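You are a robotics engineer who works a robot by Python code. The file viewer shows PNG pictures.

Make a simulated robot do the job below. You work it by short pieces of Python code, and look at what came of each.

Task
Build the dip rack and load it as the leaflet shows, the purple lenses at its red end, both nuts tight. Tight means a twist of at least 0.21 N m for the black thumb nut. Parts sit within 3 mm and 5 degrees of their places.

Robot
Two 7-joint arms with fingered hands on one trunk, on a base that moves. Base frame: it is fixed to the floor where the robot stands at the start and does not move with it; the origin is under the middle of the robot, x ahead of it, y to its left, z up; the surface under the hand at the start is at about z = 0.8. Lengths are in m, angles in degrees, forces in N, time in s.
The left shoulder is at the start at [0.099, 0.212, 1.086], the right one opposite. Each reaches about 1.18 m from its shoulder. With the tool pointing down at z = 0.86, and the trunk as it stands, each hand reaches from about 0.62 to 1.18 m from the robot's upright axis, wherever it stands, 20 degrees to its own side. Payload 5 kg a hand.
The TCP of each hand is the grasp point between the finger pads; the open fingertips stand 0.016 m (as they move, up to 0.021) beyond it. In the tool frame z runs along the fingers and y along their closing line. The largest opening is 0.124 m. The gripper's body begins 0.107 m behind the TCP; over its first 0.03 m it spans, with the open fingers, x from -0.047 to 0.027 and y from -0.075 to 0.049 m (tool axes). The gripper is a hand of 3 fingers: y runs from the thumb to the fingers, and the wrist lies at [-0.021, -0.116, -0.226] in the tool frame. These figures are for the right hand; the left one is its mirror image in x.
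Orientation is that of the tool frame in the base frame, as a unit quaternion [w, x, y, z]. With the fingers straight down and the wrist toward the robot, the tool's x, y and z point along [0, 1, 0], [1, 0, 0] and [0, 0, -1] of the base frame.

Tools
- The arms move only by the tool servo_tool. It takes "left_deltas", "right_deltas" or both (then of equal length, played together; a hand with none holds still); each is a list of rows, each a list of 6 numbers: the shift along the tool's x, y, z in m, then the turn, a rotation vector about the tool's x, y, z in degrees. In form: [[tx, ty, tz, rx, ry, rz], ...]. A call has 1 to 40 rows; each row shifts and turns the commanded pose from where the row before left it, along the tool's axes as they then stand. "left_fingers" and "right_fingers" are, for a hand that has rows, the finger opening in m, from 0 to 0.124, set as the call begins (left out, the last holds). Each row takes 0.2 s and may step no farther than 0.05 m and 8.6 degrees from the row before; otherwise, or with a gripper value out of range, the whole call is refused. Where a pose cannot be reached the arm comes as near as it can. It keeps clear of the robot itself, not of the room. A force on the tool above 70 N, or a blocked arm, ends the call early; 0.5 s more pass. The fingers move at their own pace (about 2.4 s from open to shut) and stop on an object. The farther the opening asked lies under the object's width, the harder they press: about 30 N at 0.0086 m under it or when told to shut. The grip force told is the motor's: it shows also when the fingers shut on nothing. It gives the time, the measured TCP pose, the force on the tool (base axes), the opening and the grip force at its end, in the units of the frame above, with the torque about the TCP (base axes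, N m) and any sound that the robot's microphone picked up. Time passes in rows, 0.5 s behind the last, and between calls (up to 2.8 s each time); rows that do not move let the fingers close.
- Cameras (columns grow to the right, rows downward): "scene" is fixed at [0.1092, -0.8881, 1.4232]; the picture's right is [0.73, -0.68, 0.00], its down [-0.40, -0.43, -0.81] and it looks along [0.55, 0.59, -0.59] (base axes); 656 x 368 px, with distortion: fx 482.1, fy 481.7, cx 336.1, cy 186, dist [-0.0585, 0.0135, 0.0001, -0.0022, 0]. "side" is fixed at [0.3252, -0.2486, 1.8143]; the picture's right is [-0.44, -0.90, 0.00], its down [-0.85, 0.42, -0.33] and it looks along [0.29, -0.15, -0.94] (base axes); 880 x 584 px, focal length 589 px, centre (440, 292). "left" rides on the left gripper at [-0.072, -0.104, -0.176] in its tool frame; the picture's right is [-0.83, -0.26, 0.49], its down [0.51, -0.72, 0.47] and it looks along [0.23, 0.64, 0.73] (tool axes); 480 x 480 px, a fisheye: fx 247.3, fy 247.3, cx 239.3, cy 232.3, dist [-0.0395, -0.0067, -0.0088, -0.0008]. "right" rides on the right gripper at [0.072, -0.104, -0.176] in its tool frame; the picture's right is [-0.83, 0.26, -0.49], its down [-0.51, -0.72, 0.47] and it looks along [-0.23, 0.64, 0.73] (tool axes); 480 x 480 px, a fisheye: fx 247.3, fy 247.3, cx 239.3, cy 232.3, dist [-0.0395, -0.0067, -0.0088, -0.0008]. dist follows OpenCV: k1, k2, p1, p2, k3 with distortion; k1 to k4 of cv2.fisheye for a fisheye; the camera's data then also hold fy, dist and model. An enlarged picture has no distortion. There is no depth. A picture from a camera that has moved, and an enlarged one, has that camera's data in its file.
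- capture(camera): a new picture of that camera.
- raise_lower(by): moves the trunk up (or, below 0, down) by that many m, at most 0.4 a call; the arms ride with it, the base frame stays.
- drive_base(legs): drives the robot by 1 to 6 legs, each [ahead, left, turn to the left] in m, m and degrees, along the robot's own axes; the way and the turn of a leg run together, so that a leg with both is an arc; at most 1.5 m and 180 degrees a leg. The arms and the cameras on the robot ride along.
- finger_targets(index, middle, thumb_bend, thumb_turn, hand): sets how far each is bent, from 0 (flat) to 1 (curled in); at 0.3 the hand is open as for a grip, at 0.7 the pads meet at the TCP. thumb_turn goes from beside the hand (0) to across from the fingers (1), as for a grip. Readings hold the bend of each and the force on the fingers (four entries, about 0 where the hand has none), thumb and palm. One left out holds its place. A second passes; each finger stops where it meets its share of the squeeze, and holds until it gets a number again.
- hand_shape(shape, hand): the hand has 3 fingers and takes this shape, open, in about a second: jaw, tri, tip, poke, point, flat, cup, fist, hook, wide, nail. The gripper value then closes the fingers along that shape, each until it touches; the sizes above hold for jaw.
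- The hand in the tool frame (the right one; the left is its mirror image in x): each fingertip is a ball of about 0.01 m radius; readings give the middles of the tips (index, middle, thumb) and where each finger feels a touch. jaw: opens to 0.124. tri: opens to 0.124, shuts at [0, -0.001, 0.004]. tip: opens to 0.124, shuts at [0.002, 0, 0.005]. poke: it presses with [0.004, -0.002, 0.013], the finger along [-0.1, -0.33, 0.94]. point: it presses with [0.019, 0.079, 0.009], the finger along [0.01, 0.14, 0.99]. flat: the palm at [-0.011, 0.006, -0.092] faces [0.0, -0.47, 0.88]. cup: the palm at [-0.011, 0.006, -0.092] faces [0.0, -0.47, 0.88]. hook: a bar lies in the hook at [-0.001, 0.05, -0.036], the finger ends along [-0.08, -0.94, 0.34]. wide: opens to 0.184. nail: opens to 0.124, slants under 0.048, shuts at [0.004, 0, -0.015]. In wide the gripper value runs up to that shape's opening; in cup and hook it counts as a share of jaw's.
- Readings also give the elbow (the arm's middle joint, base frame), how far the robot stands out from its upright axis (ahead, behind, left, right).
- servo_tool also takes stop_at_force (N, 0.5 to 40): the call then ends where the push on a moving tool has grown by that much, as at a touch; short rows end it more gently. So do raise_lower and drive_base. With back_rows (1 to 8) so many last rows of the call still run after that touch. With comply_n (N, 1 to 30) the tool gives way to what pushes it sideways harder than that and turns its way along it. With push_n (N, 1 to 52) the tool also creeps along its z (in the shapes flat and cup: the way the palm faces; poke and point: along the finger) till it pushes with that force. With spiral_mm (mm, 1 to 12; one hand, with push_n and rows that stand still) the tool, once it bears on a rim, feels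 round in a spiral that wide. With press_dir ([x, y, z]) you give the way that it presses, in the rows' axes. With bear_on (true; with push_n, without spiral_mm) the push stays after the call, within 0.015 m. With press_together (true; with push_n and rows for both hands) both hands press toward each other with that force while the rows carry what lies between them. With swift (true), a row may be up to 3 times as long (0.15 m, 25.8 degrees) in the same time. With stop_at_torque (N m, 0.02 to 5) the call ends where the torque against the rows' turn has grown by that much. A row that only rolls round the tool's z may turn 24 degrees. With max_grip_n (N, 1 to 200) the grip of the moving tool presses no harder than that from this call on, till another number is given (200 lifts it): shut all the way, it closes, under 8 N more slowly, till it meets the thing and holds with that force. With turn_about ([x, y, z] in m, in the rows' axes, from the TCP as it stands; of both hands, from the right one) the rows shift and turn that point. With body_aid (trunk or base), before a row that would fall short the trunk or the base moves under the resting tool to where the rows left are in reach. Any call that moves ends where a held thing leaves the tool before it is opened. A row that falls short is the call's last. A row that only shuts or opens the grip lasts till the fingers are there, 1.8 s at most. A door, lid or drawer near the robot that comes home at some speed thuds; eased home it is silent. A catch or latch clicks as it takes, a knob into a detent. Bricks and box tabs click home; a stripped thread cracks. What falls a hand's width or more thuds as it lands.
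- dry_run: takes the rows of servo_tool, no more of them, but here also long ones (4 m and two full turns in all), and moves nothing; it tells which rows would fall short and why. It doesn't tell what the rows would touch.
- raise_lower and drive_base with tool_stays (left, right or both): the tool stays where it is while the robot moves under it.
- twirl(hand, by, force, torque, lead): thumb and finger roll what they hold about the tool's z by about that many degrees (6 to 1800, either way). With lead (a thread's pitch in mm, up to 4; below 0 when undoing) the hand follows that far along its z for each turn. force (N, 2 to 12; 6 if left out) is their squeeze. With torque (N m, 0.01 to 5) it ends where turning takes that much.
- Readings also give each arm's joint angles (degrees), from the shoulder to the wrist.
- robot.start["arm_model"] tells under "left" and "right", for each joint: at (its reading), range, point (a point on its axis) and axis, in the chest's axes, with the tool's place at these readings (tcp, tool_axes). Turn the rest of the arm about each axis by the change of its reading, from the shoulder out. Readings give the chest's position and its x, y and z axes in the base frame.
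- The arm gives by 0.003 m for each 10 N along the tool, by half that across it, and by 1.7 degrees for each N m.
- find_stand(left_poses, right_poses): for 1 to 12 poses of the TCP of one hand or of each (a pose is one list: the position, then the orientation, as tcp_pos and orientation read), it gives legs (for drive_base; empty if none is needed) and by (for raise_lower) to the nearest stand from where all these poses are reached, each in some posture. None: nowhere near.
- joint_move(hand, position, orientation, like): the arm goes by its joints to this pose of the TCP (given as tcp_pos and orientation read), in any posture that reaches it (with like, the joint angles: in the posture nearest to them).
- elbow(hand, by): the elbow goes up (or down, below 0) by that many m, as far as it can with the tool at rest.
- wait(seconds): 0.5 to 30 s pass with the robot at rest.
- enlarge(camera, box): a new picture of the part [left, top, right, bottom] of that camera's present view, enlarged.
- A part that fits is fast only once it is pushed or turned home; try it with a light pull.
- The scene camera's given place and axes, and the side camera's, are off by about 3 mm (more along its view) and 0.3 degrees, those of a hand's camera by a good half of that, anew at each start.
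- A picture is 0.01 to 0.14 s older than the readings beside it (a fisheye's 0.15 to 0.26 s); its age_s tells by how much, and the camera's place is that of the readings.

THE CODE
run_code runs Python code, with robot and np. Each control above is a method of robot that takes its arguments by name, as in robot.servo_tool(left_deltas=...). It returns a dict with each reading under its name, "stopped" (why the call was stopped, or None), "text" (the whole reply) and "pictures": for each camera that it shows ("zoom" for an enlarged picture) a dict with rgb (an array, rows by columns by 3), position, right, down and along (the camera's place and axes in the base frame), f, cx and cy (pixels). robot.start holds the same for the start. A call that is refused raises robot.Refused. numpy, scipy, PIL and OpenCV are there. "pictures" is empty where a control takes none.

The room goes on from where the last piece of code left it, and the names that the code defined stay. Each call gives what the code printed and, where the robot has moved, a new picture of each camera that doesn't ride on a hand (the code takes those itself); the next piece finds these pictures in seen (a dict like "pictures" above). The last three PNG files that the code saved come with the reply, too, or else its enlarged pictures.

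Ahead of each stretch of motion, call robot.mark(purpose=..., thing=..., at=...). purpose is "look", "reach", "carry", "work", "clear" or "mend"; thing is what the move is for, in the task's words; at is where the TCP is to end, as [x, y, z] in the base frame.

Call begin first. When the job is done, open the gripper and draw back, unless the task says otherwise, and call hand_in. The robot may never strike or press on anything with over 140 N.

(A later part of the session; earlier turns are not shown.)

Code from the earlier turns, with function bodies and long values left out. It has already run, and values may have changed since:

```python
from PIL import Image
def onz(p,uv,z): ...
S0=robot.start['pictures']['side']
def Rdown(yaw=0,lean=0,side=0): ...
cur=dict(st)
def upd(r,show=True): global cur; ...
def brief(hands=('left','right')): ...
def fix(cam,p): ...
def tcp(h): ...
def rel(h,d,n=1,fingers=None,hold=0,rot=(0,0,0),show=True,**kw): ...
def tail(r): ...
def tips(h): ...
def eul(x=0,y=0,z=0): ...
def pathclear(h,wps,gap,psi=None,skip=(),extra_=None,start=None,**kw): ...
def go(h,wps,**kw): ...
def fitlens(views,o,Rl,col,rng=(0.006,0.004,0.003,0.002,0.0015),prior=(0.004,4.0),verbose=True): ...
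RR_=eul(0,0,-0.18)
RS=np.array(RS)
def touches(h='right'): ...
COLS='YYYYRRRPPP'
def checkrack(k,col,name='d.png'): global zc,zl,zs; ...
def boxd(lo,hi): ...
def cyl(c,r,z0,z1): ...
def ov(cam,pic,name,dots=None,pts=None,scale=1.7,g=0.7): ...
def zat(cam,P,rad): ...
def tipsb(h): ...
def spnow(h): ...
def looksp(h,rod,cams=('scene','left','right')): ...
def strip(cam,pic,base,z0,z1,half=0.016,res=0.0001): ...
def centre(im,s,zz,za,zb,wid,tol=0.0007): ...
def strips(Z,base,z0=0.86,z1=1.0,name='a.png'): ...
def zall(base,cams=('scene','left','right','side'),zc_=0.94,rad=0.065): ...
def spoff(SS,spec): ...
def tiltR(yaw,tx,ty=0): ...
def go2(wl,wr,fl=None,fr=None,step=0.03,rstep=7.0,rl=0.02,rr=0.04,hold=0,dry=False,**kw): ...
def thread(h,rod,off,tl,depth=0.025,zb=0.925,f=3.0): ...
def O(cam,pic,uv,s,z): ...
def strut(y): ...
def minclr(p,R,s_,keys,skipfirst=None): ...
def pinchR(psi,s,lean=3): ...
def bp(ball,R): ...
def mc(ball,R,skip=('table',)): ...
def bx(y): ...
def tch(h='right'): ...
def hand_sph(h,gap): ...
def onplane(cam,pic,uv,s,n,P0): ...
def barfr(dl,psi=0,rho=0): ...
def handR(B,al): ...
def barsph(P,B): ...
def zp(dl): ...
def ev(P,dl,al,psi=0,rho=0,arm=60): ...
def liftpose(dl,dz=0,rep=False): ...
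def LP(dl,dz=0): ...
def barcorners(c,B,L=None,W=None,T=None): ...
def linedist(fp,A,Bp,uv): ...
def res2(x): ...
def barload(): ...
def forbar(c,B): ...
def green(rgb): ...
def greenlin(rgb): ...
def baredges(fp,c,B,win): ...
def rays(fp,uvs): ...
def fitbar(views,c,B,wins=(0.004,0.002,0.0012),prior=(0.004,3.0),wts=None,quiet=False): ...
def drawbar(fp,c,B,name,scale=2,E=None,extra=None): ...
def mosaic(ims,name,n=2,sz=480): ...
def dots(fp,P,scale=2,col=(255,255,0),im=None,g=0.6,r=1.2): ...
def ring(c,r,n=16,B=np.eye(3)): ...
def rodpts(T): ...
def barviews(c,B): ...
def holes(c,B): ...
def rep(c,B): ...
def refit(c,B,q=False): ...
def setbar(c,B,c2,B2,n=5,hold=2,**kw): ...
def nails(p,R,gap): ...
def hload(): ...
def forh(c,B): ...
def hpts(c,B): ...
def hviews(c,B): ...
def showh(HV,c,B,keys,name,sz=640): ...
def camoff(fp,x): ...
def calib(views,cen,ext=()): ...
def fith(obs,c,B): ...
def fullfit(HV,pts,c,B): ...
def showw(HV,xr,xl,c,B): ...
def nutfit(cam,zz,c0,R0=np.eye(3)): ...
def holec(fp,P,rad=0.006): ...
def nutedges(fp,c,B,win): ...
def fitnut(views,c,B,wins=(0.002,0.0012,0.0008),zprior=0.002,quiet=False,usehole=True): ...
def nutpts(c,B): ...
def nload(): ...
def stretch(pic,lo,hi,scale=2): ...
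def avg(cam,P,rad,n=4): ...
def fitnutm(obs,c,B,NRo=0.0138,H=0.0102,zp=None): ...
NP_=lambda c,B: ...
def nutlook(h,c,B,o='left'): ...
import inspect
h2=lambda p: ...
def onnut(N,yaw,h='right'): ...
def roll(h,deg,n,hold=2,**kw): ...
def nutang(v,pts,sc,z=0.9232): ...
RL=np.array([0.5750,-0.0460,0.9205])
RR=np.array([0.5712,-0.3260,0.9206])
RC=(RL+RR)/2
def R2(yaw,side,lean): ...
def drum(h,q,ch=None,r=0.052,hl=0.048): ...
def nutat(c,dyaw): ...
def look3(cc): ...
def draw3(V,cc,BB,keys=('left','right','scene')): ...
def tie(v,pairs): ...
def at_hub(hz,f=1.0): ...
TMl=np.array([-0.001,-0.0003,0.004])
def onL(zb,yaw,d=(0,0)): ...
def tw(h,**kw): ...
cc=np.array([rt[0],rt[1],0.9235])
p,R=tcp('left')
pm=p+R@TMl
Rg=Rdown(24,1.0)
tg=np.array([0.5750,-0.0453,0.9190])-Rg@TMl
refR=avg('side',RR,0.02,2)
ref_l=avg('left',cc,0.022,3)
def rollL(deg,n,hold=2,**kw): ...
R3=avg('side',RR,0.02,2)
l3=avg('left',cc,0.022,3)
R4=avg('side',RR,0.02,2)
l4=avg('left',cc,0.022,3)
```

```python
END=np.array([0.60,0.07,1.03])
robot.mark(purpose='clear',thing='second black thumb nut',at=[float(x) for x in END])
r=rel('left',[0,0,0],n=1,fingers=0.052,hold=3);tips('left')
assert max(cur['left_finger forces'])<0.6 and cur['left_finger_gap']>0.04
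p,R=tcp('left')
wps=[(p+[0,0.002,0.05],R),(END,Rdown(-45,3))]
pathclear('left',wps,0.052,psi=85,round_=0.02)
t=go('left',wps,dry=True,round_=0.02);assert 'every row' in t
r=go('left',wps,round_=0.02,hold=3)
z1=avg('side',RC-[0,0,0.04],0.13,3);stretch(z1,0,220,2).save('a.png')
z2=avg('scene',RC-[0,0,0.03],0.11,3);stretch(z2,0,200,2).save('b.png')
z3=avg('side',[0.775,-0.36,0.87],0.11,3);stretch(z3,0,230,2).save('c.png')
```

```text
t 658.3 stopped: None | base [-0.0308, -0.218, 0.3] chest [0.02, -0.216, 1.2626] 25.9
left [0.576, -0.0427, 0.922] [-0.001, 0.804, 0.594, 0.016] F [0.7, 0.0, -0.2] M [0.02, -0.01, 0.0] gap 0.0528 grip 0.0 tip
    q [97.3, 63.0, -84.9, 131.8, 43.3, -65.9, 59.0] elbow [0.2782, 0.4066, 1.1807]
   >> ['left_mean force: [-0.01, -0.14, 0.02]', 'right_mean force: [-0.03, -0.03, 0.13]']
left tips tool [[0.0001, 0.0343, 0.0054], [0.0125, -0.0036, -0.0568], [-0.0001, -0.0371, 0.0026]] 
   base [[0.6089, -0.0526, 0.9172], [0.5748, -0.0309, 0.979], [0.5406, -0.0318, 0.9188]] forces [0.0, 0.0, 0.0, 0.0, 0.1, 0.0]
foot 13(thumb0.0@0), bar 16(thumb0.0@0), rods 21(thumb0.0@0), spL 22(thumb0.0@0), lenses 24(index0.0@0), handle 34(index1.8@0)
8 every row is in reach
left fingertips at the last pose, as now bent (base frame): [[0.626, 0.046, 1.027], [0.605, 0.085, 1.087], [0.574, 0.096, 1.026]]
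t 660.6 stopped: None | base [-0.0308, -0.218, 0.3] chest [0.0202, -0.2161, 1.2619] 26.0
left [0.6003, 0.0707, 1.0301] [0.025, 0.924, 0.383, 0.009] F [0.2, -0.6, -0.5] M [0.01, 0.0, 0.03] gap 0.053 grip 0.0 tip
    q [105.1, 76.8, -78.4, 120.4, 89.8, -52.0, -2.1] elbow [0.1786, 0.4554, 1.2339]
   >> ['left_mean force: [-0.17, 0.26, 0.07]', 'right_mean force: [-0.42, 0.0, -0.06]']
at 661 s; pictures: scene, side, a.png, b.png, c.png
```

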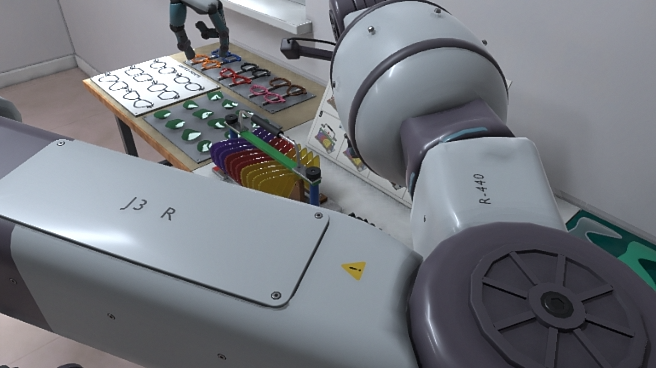

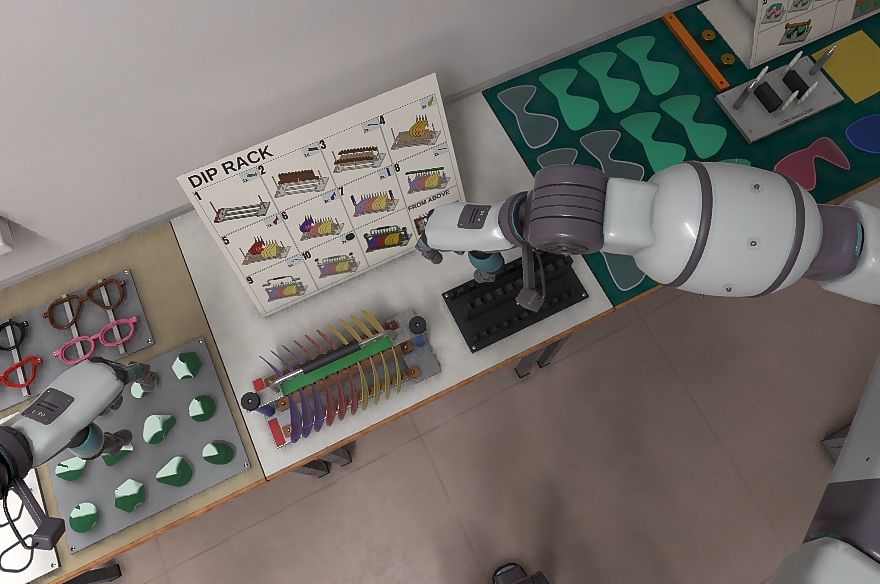

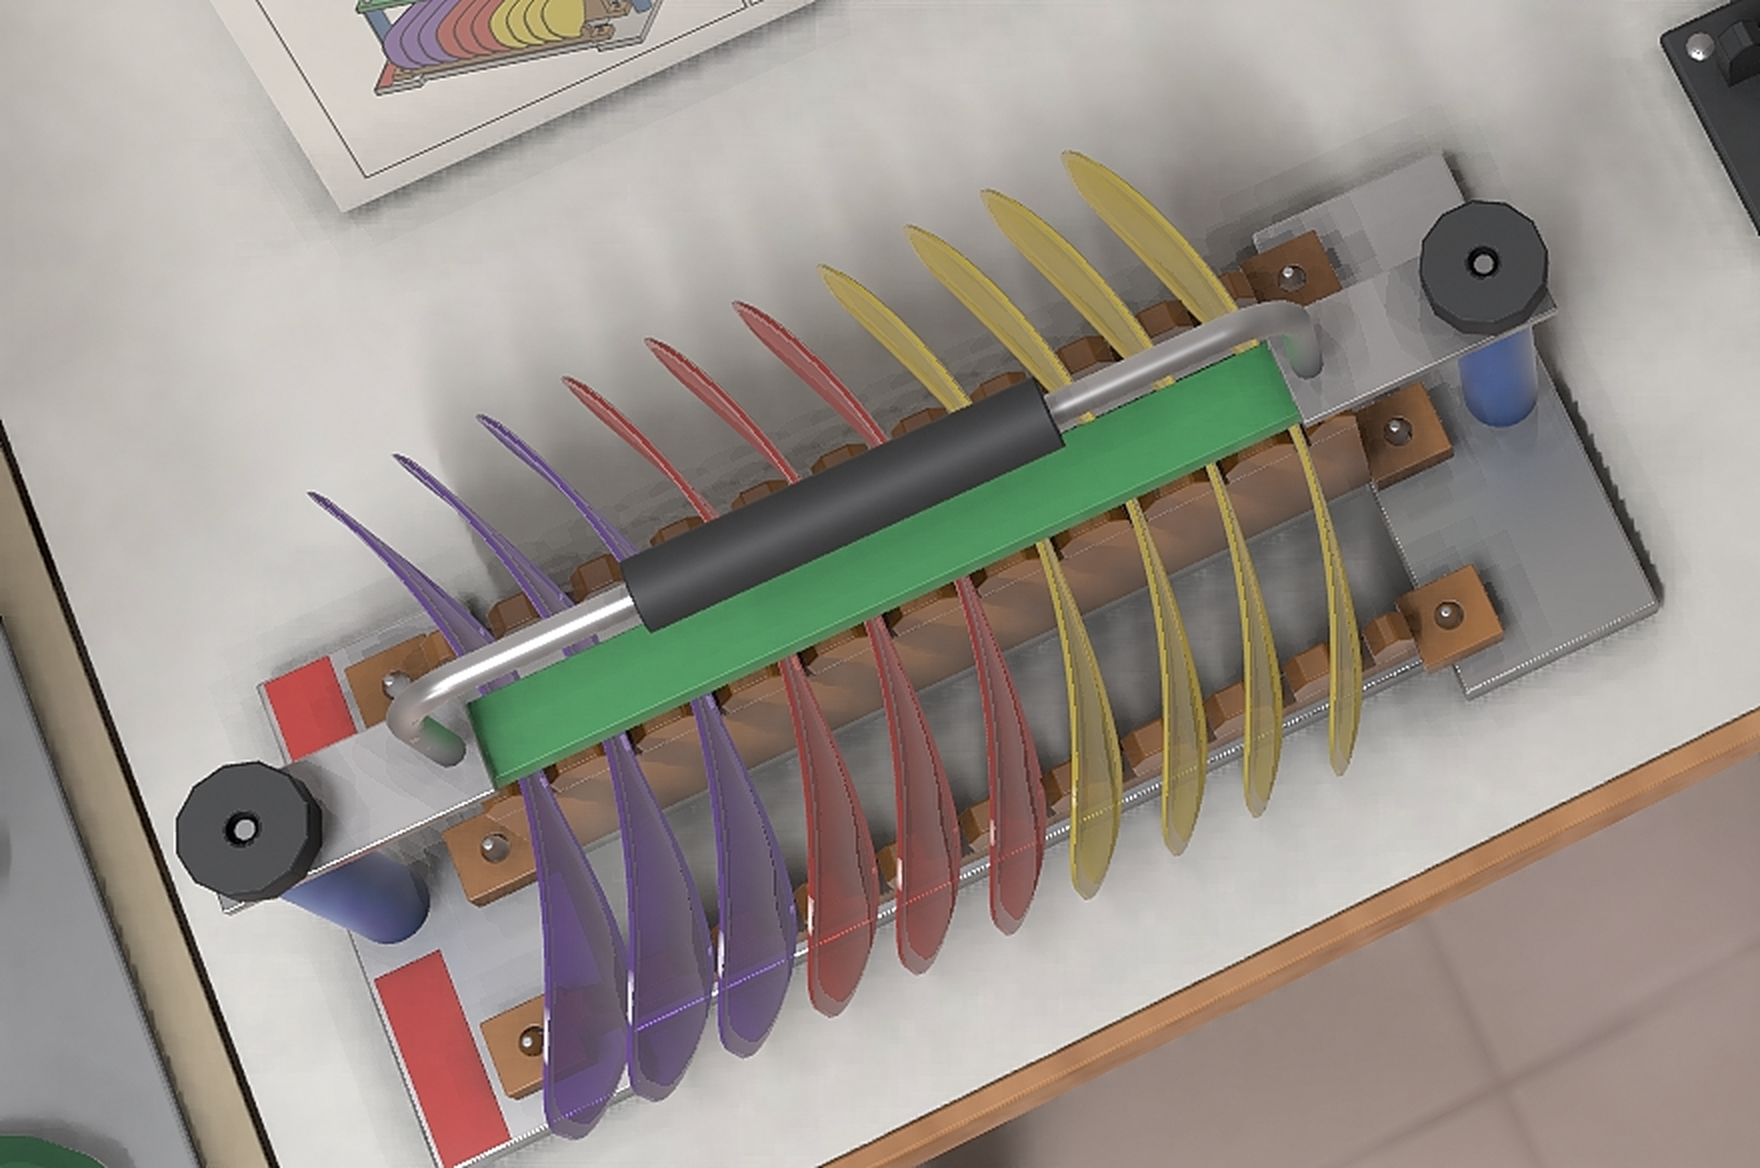

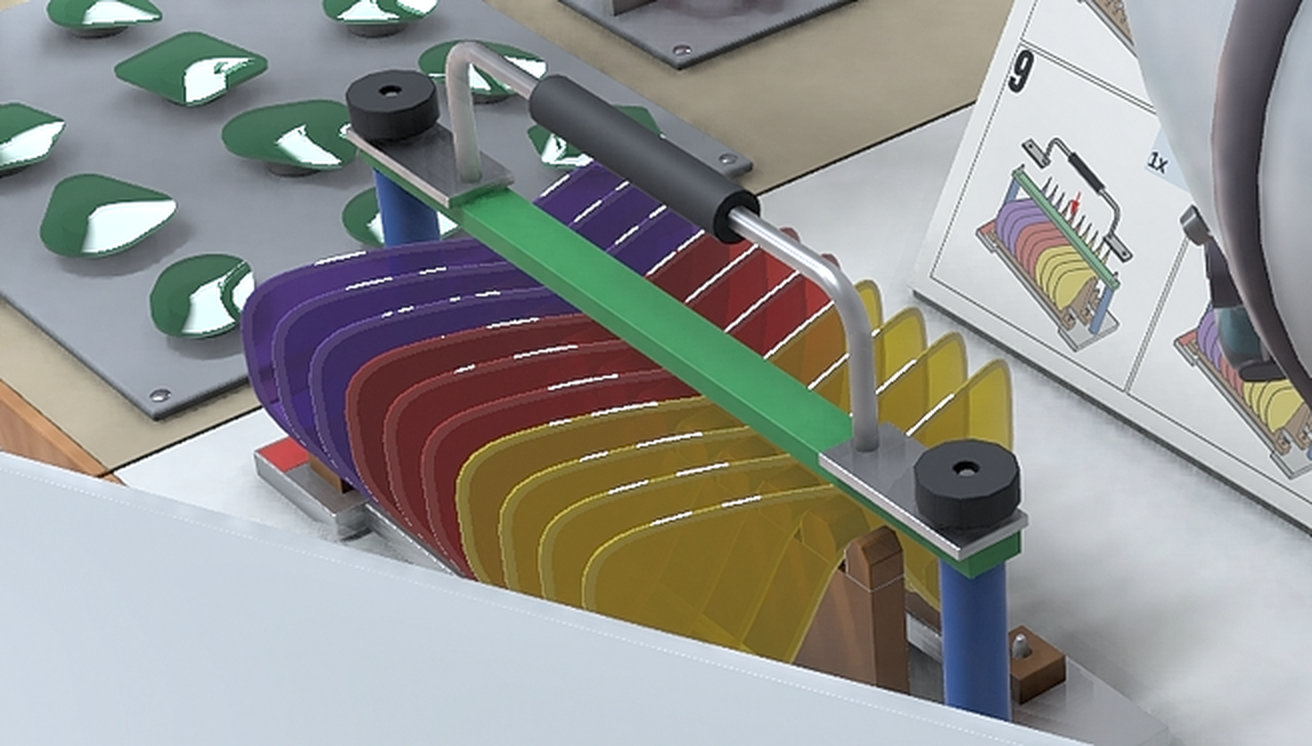

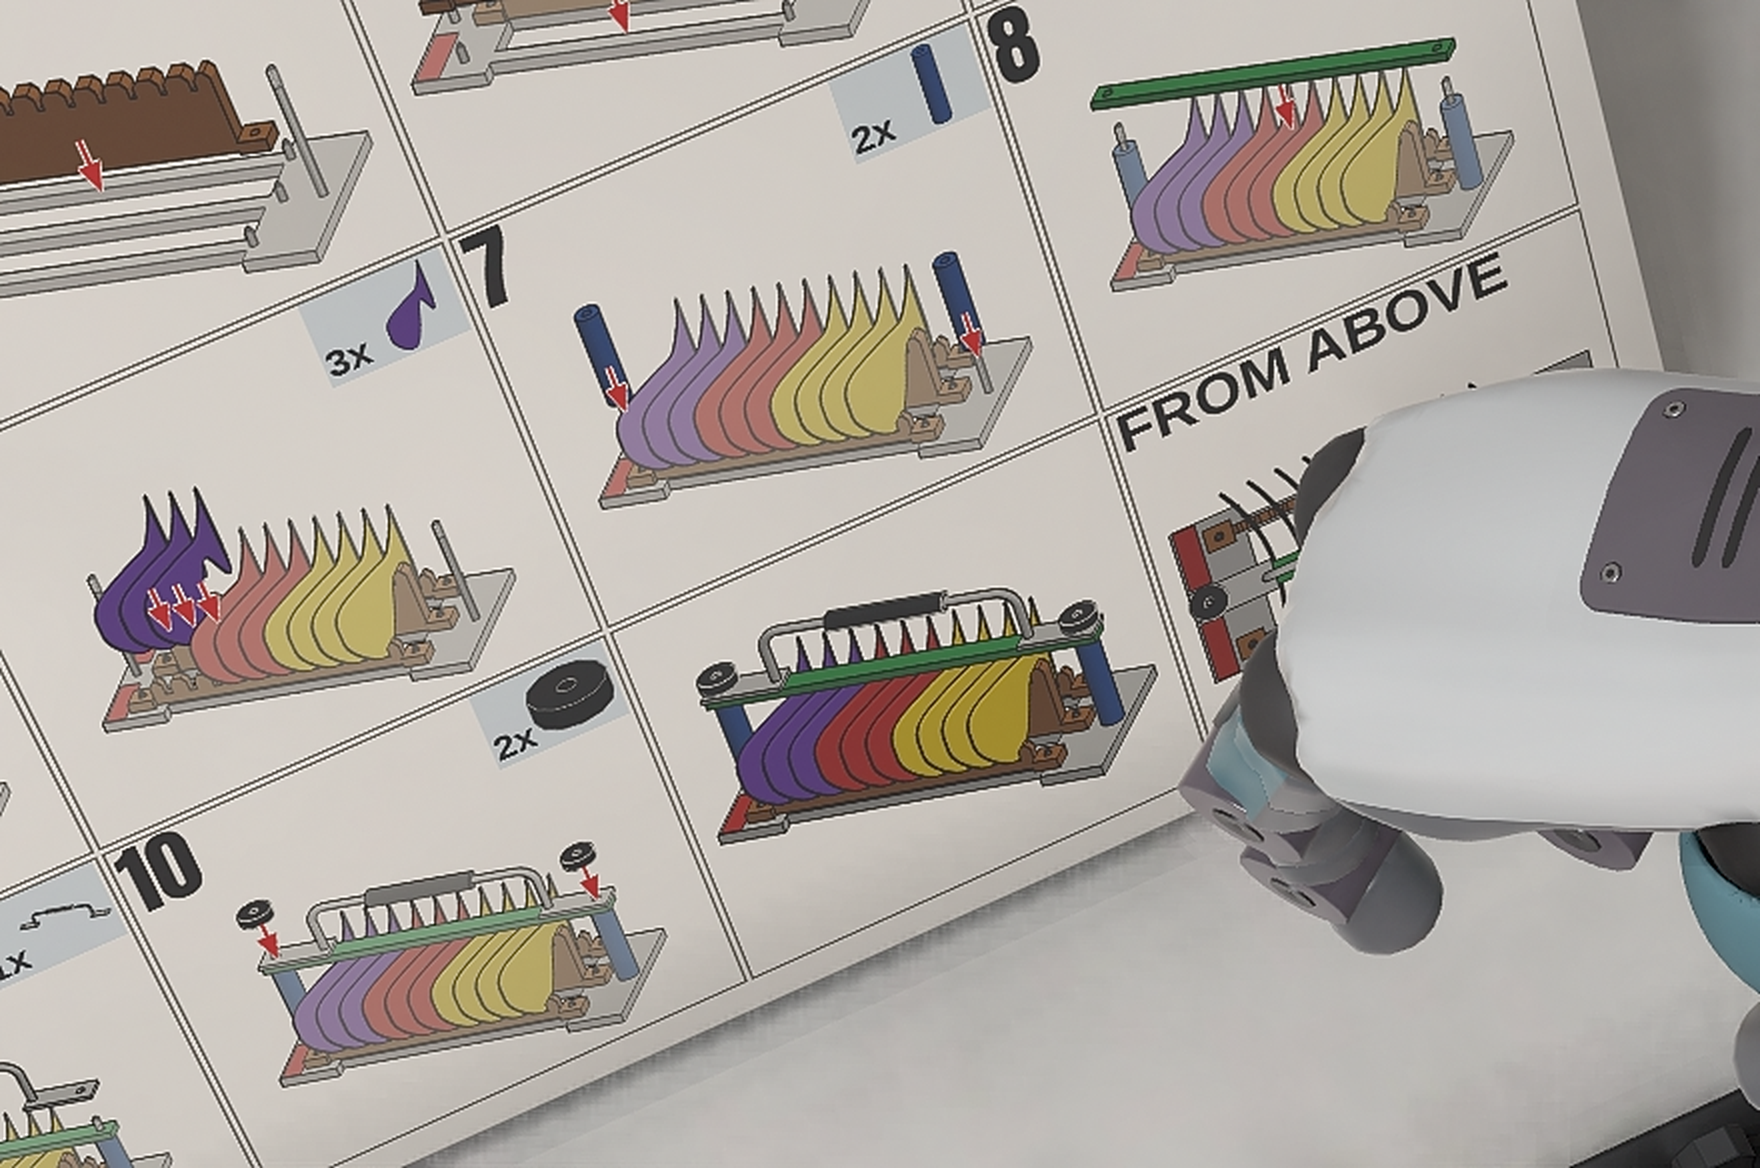

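```python
print(RS[0],RS[-1],COLS)
Q_=eul(0,0,-np.degrees(np.arctan2(0.5751-0.5712,0.28))+np.degrees(np.arctan2(0.0003,0.28)))
c_old=np.array([0.57305,-0.1849,0]);c_new=np.array([0.57315,-0.186,0])
RS_old=[np.array(x) for x in RS];RR_old=RR_
RS=[c_new+Q_@(x-c_old) for x in RS_old];RR_=Q_@RR_old
for k in range(10):
    try: checkrack(k,COLS[k],'d.png')
    except Exception as e: print(k,e)
import os
mosaic([stretch(avg('scene',RL,0.022,3),3,150,1),stretch(avg('scene',RR,0.025,3),3,150,1),stretch(avg('left',RL-[0,0,0.01],0.03,3),3,150,1),stretch(avg('right',RR-[0,0,0.01],0.03,3),3,150,1)],'a.png',2,700)
S1=robot.capture(camera='side')['pictures']['side']
Image.fromarray(np.vstack([S0['rgb'],S1['rgb']])).save('b.png')
```

```text
[ 0.5723 -0.2749  0.8962] [ 0.5728 -0.0949  0.8962] YYYYRRRPPP
0 operands could not be broadcast together with shapes (400,) (3,) 
1 operands could not be broadcast together with shapes (400,) (3,) 
2 operands could not be broadcast together with shapes (400,) (3,) 
3 operands could not be broadcast together with shapes (400,) (3,) 
4 operands could not be broadcast together with shapes (400,) (3,) 
5 operands could not be broadcast together with shapes (400,) (3,) 
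6 operands could not be broadcast together with shapes (400,) (3,) 
7 operands could not be broadcast together with shapes (400,) (3,) 
8 operands could not be broadcast together with shapes (400,) (3,) 
9 operands could not be broadcast together with shapes (400,) (3,)
at 661 s; pictures: a.png, b.png
```

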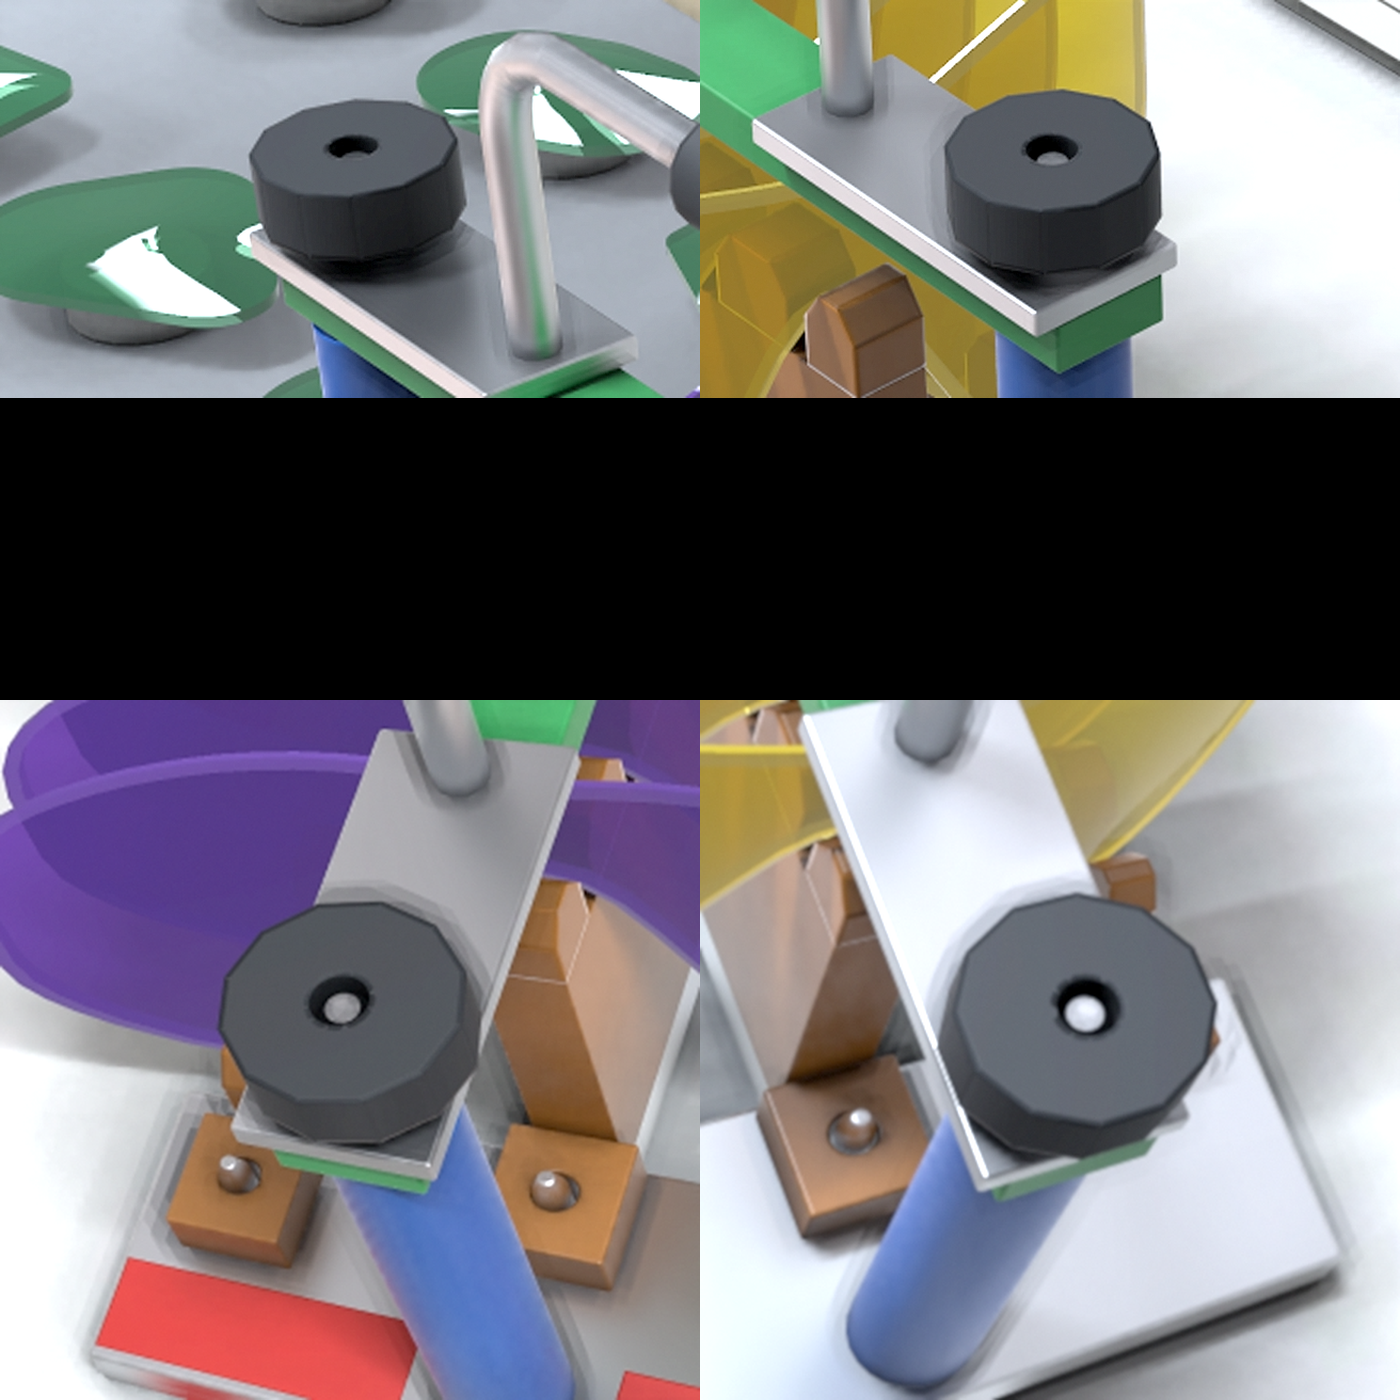

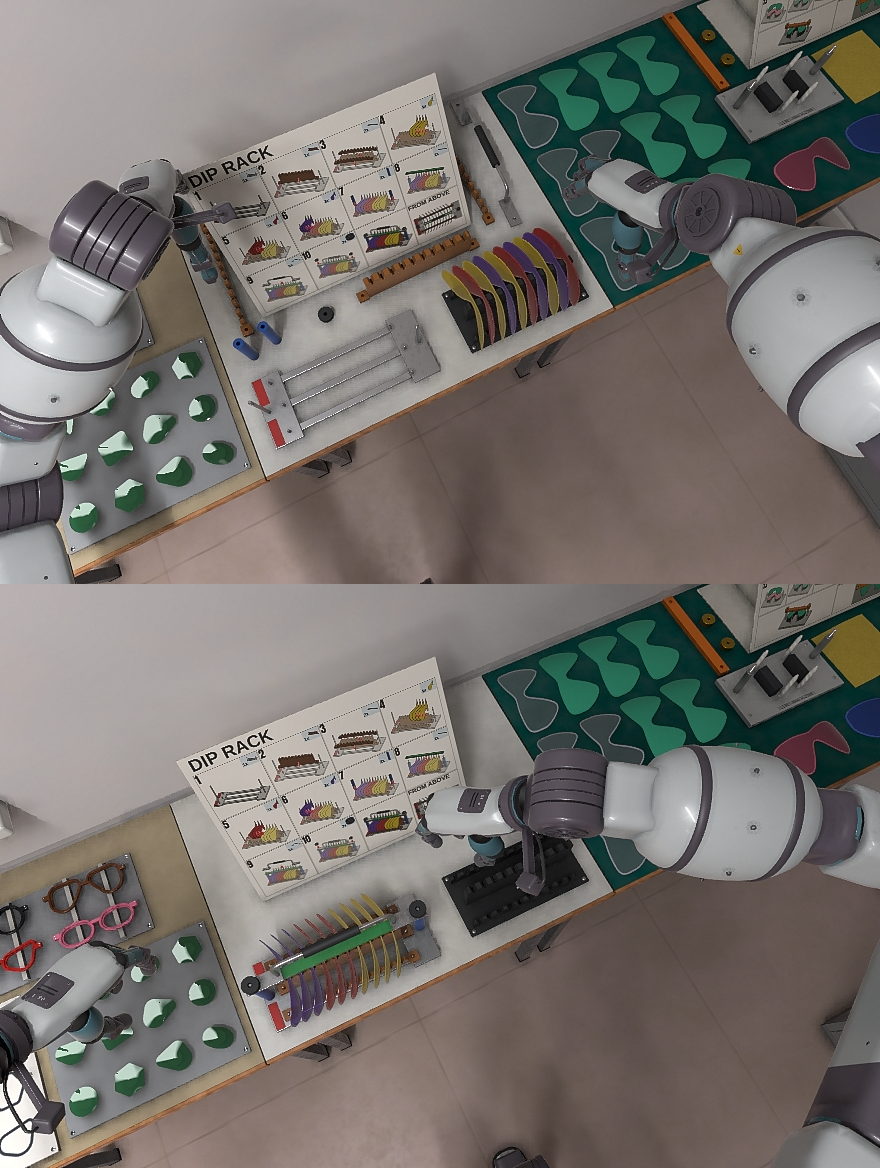

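```python
import traceback
try: checkrack(0,'Y','d.png')
except Exception: print(traceback.format_exc())
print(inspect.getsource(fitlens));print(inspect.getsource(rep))
```

```text
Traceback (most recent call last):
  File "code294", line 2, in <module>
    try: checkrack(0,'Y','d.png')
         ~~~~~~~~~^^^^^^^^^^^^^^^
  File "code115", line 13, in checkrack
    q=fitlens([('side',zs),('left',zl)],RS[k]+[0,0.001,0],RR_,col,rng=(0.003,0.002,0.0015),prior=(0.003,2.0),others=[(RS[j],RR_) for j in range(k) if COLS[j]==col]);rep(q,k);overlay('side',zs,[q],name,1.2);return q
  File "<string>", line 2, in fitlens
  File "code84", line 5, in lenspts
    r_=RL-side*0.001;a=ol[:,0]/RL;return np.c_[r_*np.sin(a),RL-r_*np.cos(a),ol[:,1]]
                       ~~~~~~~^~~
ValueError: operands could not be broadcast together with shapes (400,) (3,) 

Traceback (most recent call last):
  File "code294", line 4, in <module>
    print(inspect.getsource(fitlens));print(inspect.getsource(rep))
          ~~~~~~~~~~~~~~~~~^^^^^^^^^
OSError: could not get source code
at 661 s; pictures: 1554_zoom.png, 1556_zoom.png
```

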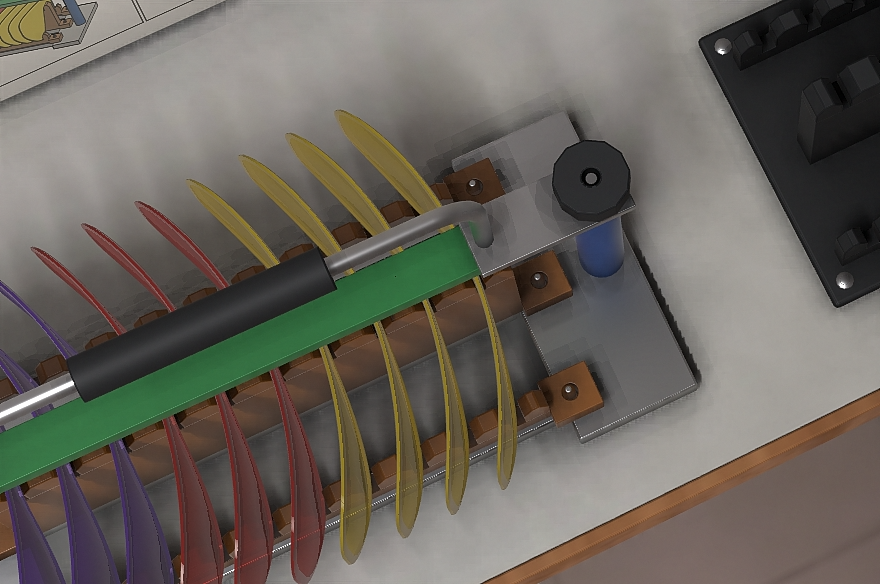

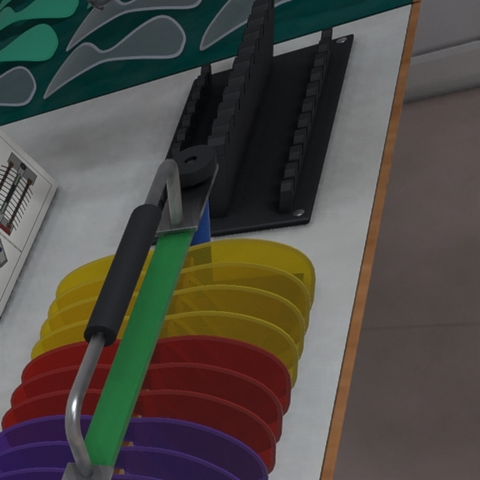

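```python
f1=fix('side',z1)
far=[(308,493),(394,455),(478,415),(563,377),(645,339),(734,302),(818,265),(906,226),(982,190),(1064,152)]
near=[(570,1137),(655,1100),(742,1056),(830,1015),(920,973),(1010,934),(1088,898),(1177,853),(1257,815),(1340,775)]
F=np.array([Q_.T@(onz(f1,h2(p),0.875)-c_new) for p in far]);Nn=np.array([Q_.T@(onz(f1,h2(p),0.868)-c_new) for p in near])
sl=0.09-0.02*np.arange(10)
for nm,A in(('far',F),('near',Nn)):
    dy=A[:,1]-sl;print(nm,'x dev',((A[:,0]-A[:,0].mean())*1000).round(1),'y dev',((dy-dy.mean())*1000).round(1),'mean x',A[:,0].mean().round(4),'mean dy',dy.mean().round(4))
ya=np.degrees(np.arctan2(F[:,1]-Nn[:,1],F[:,0]-Nn[:,0]));print('yaw',ya.round(1))
```

```text
far x dev [-0.4 -0.4  0.1  0.1  0.5 -0.1 -0.2 -0.3  0.2  0.5] y dev [ 1.1  0.9  0.8  0.6  0.9 -0.3 -0.5 -1.9 -0.7 -1. ] mean x 0.0775 mean dy 0.0219
near x dev [ 0.4 -0.2  0.4  0.3  0.2 -0.5 -0.6 -0.   0.   0.2] y dev [-0.3  0.6  0.4  0.2 -0.6 -1.2  0.6 -0.6  0.4  0.5] mean x -0.0771 mean dy 0.0214
yaw [ 0.7  0.3  0.3  0.3  0.7  0.5 -0.2 -0.3 -0.2 -0.4]
at 661 s; pictures: none, as the robot has not moved
```

Request:
hand_in()

```text
Handed in.
```

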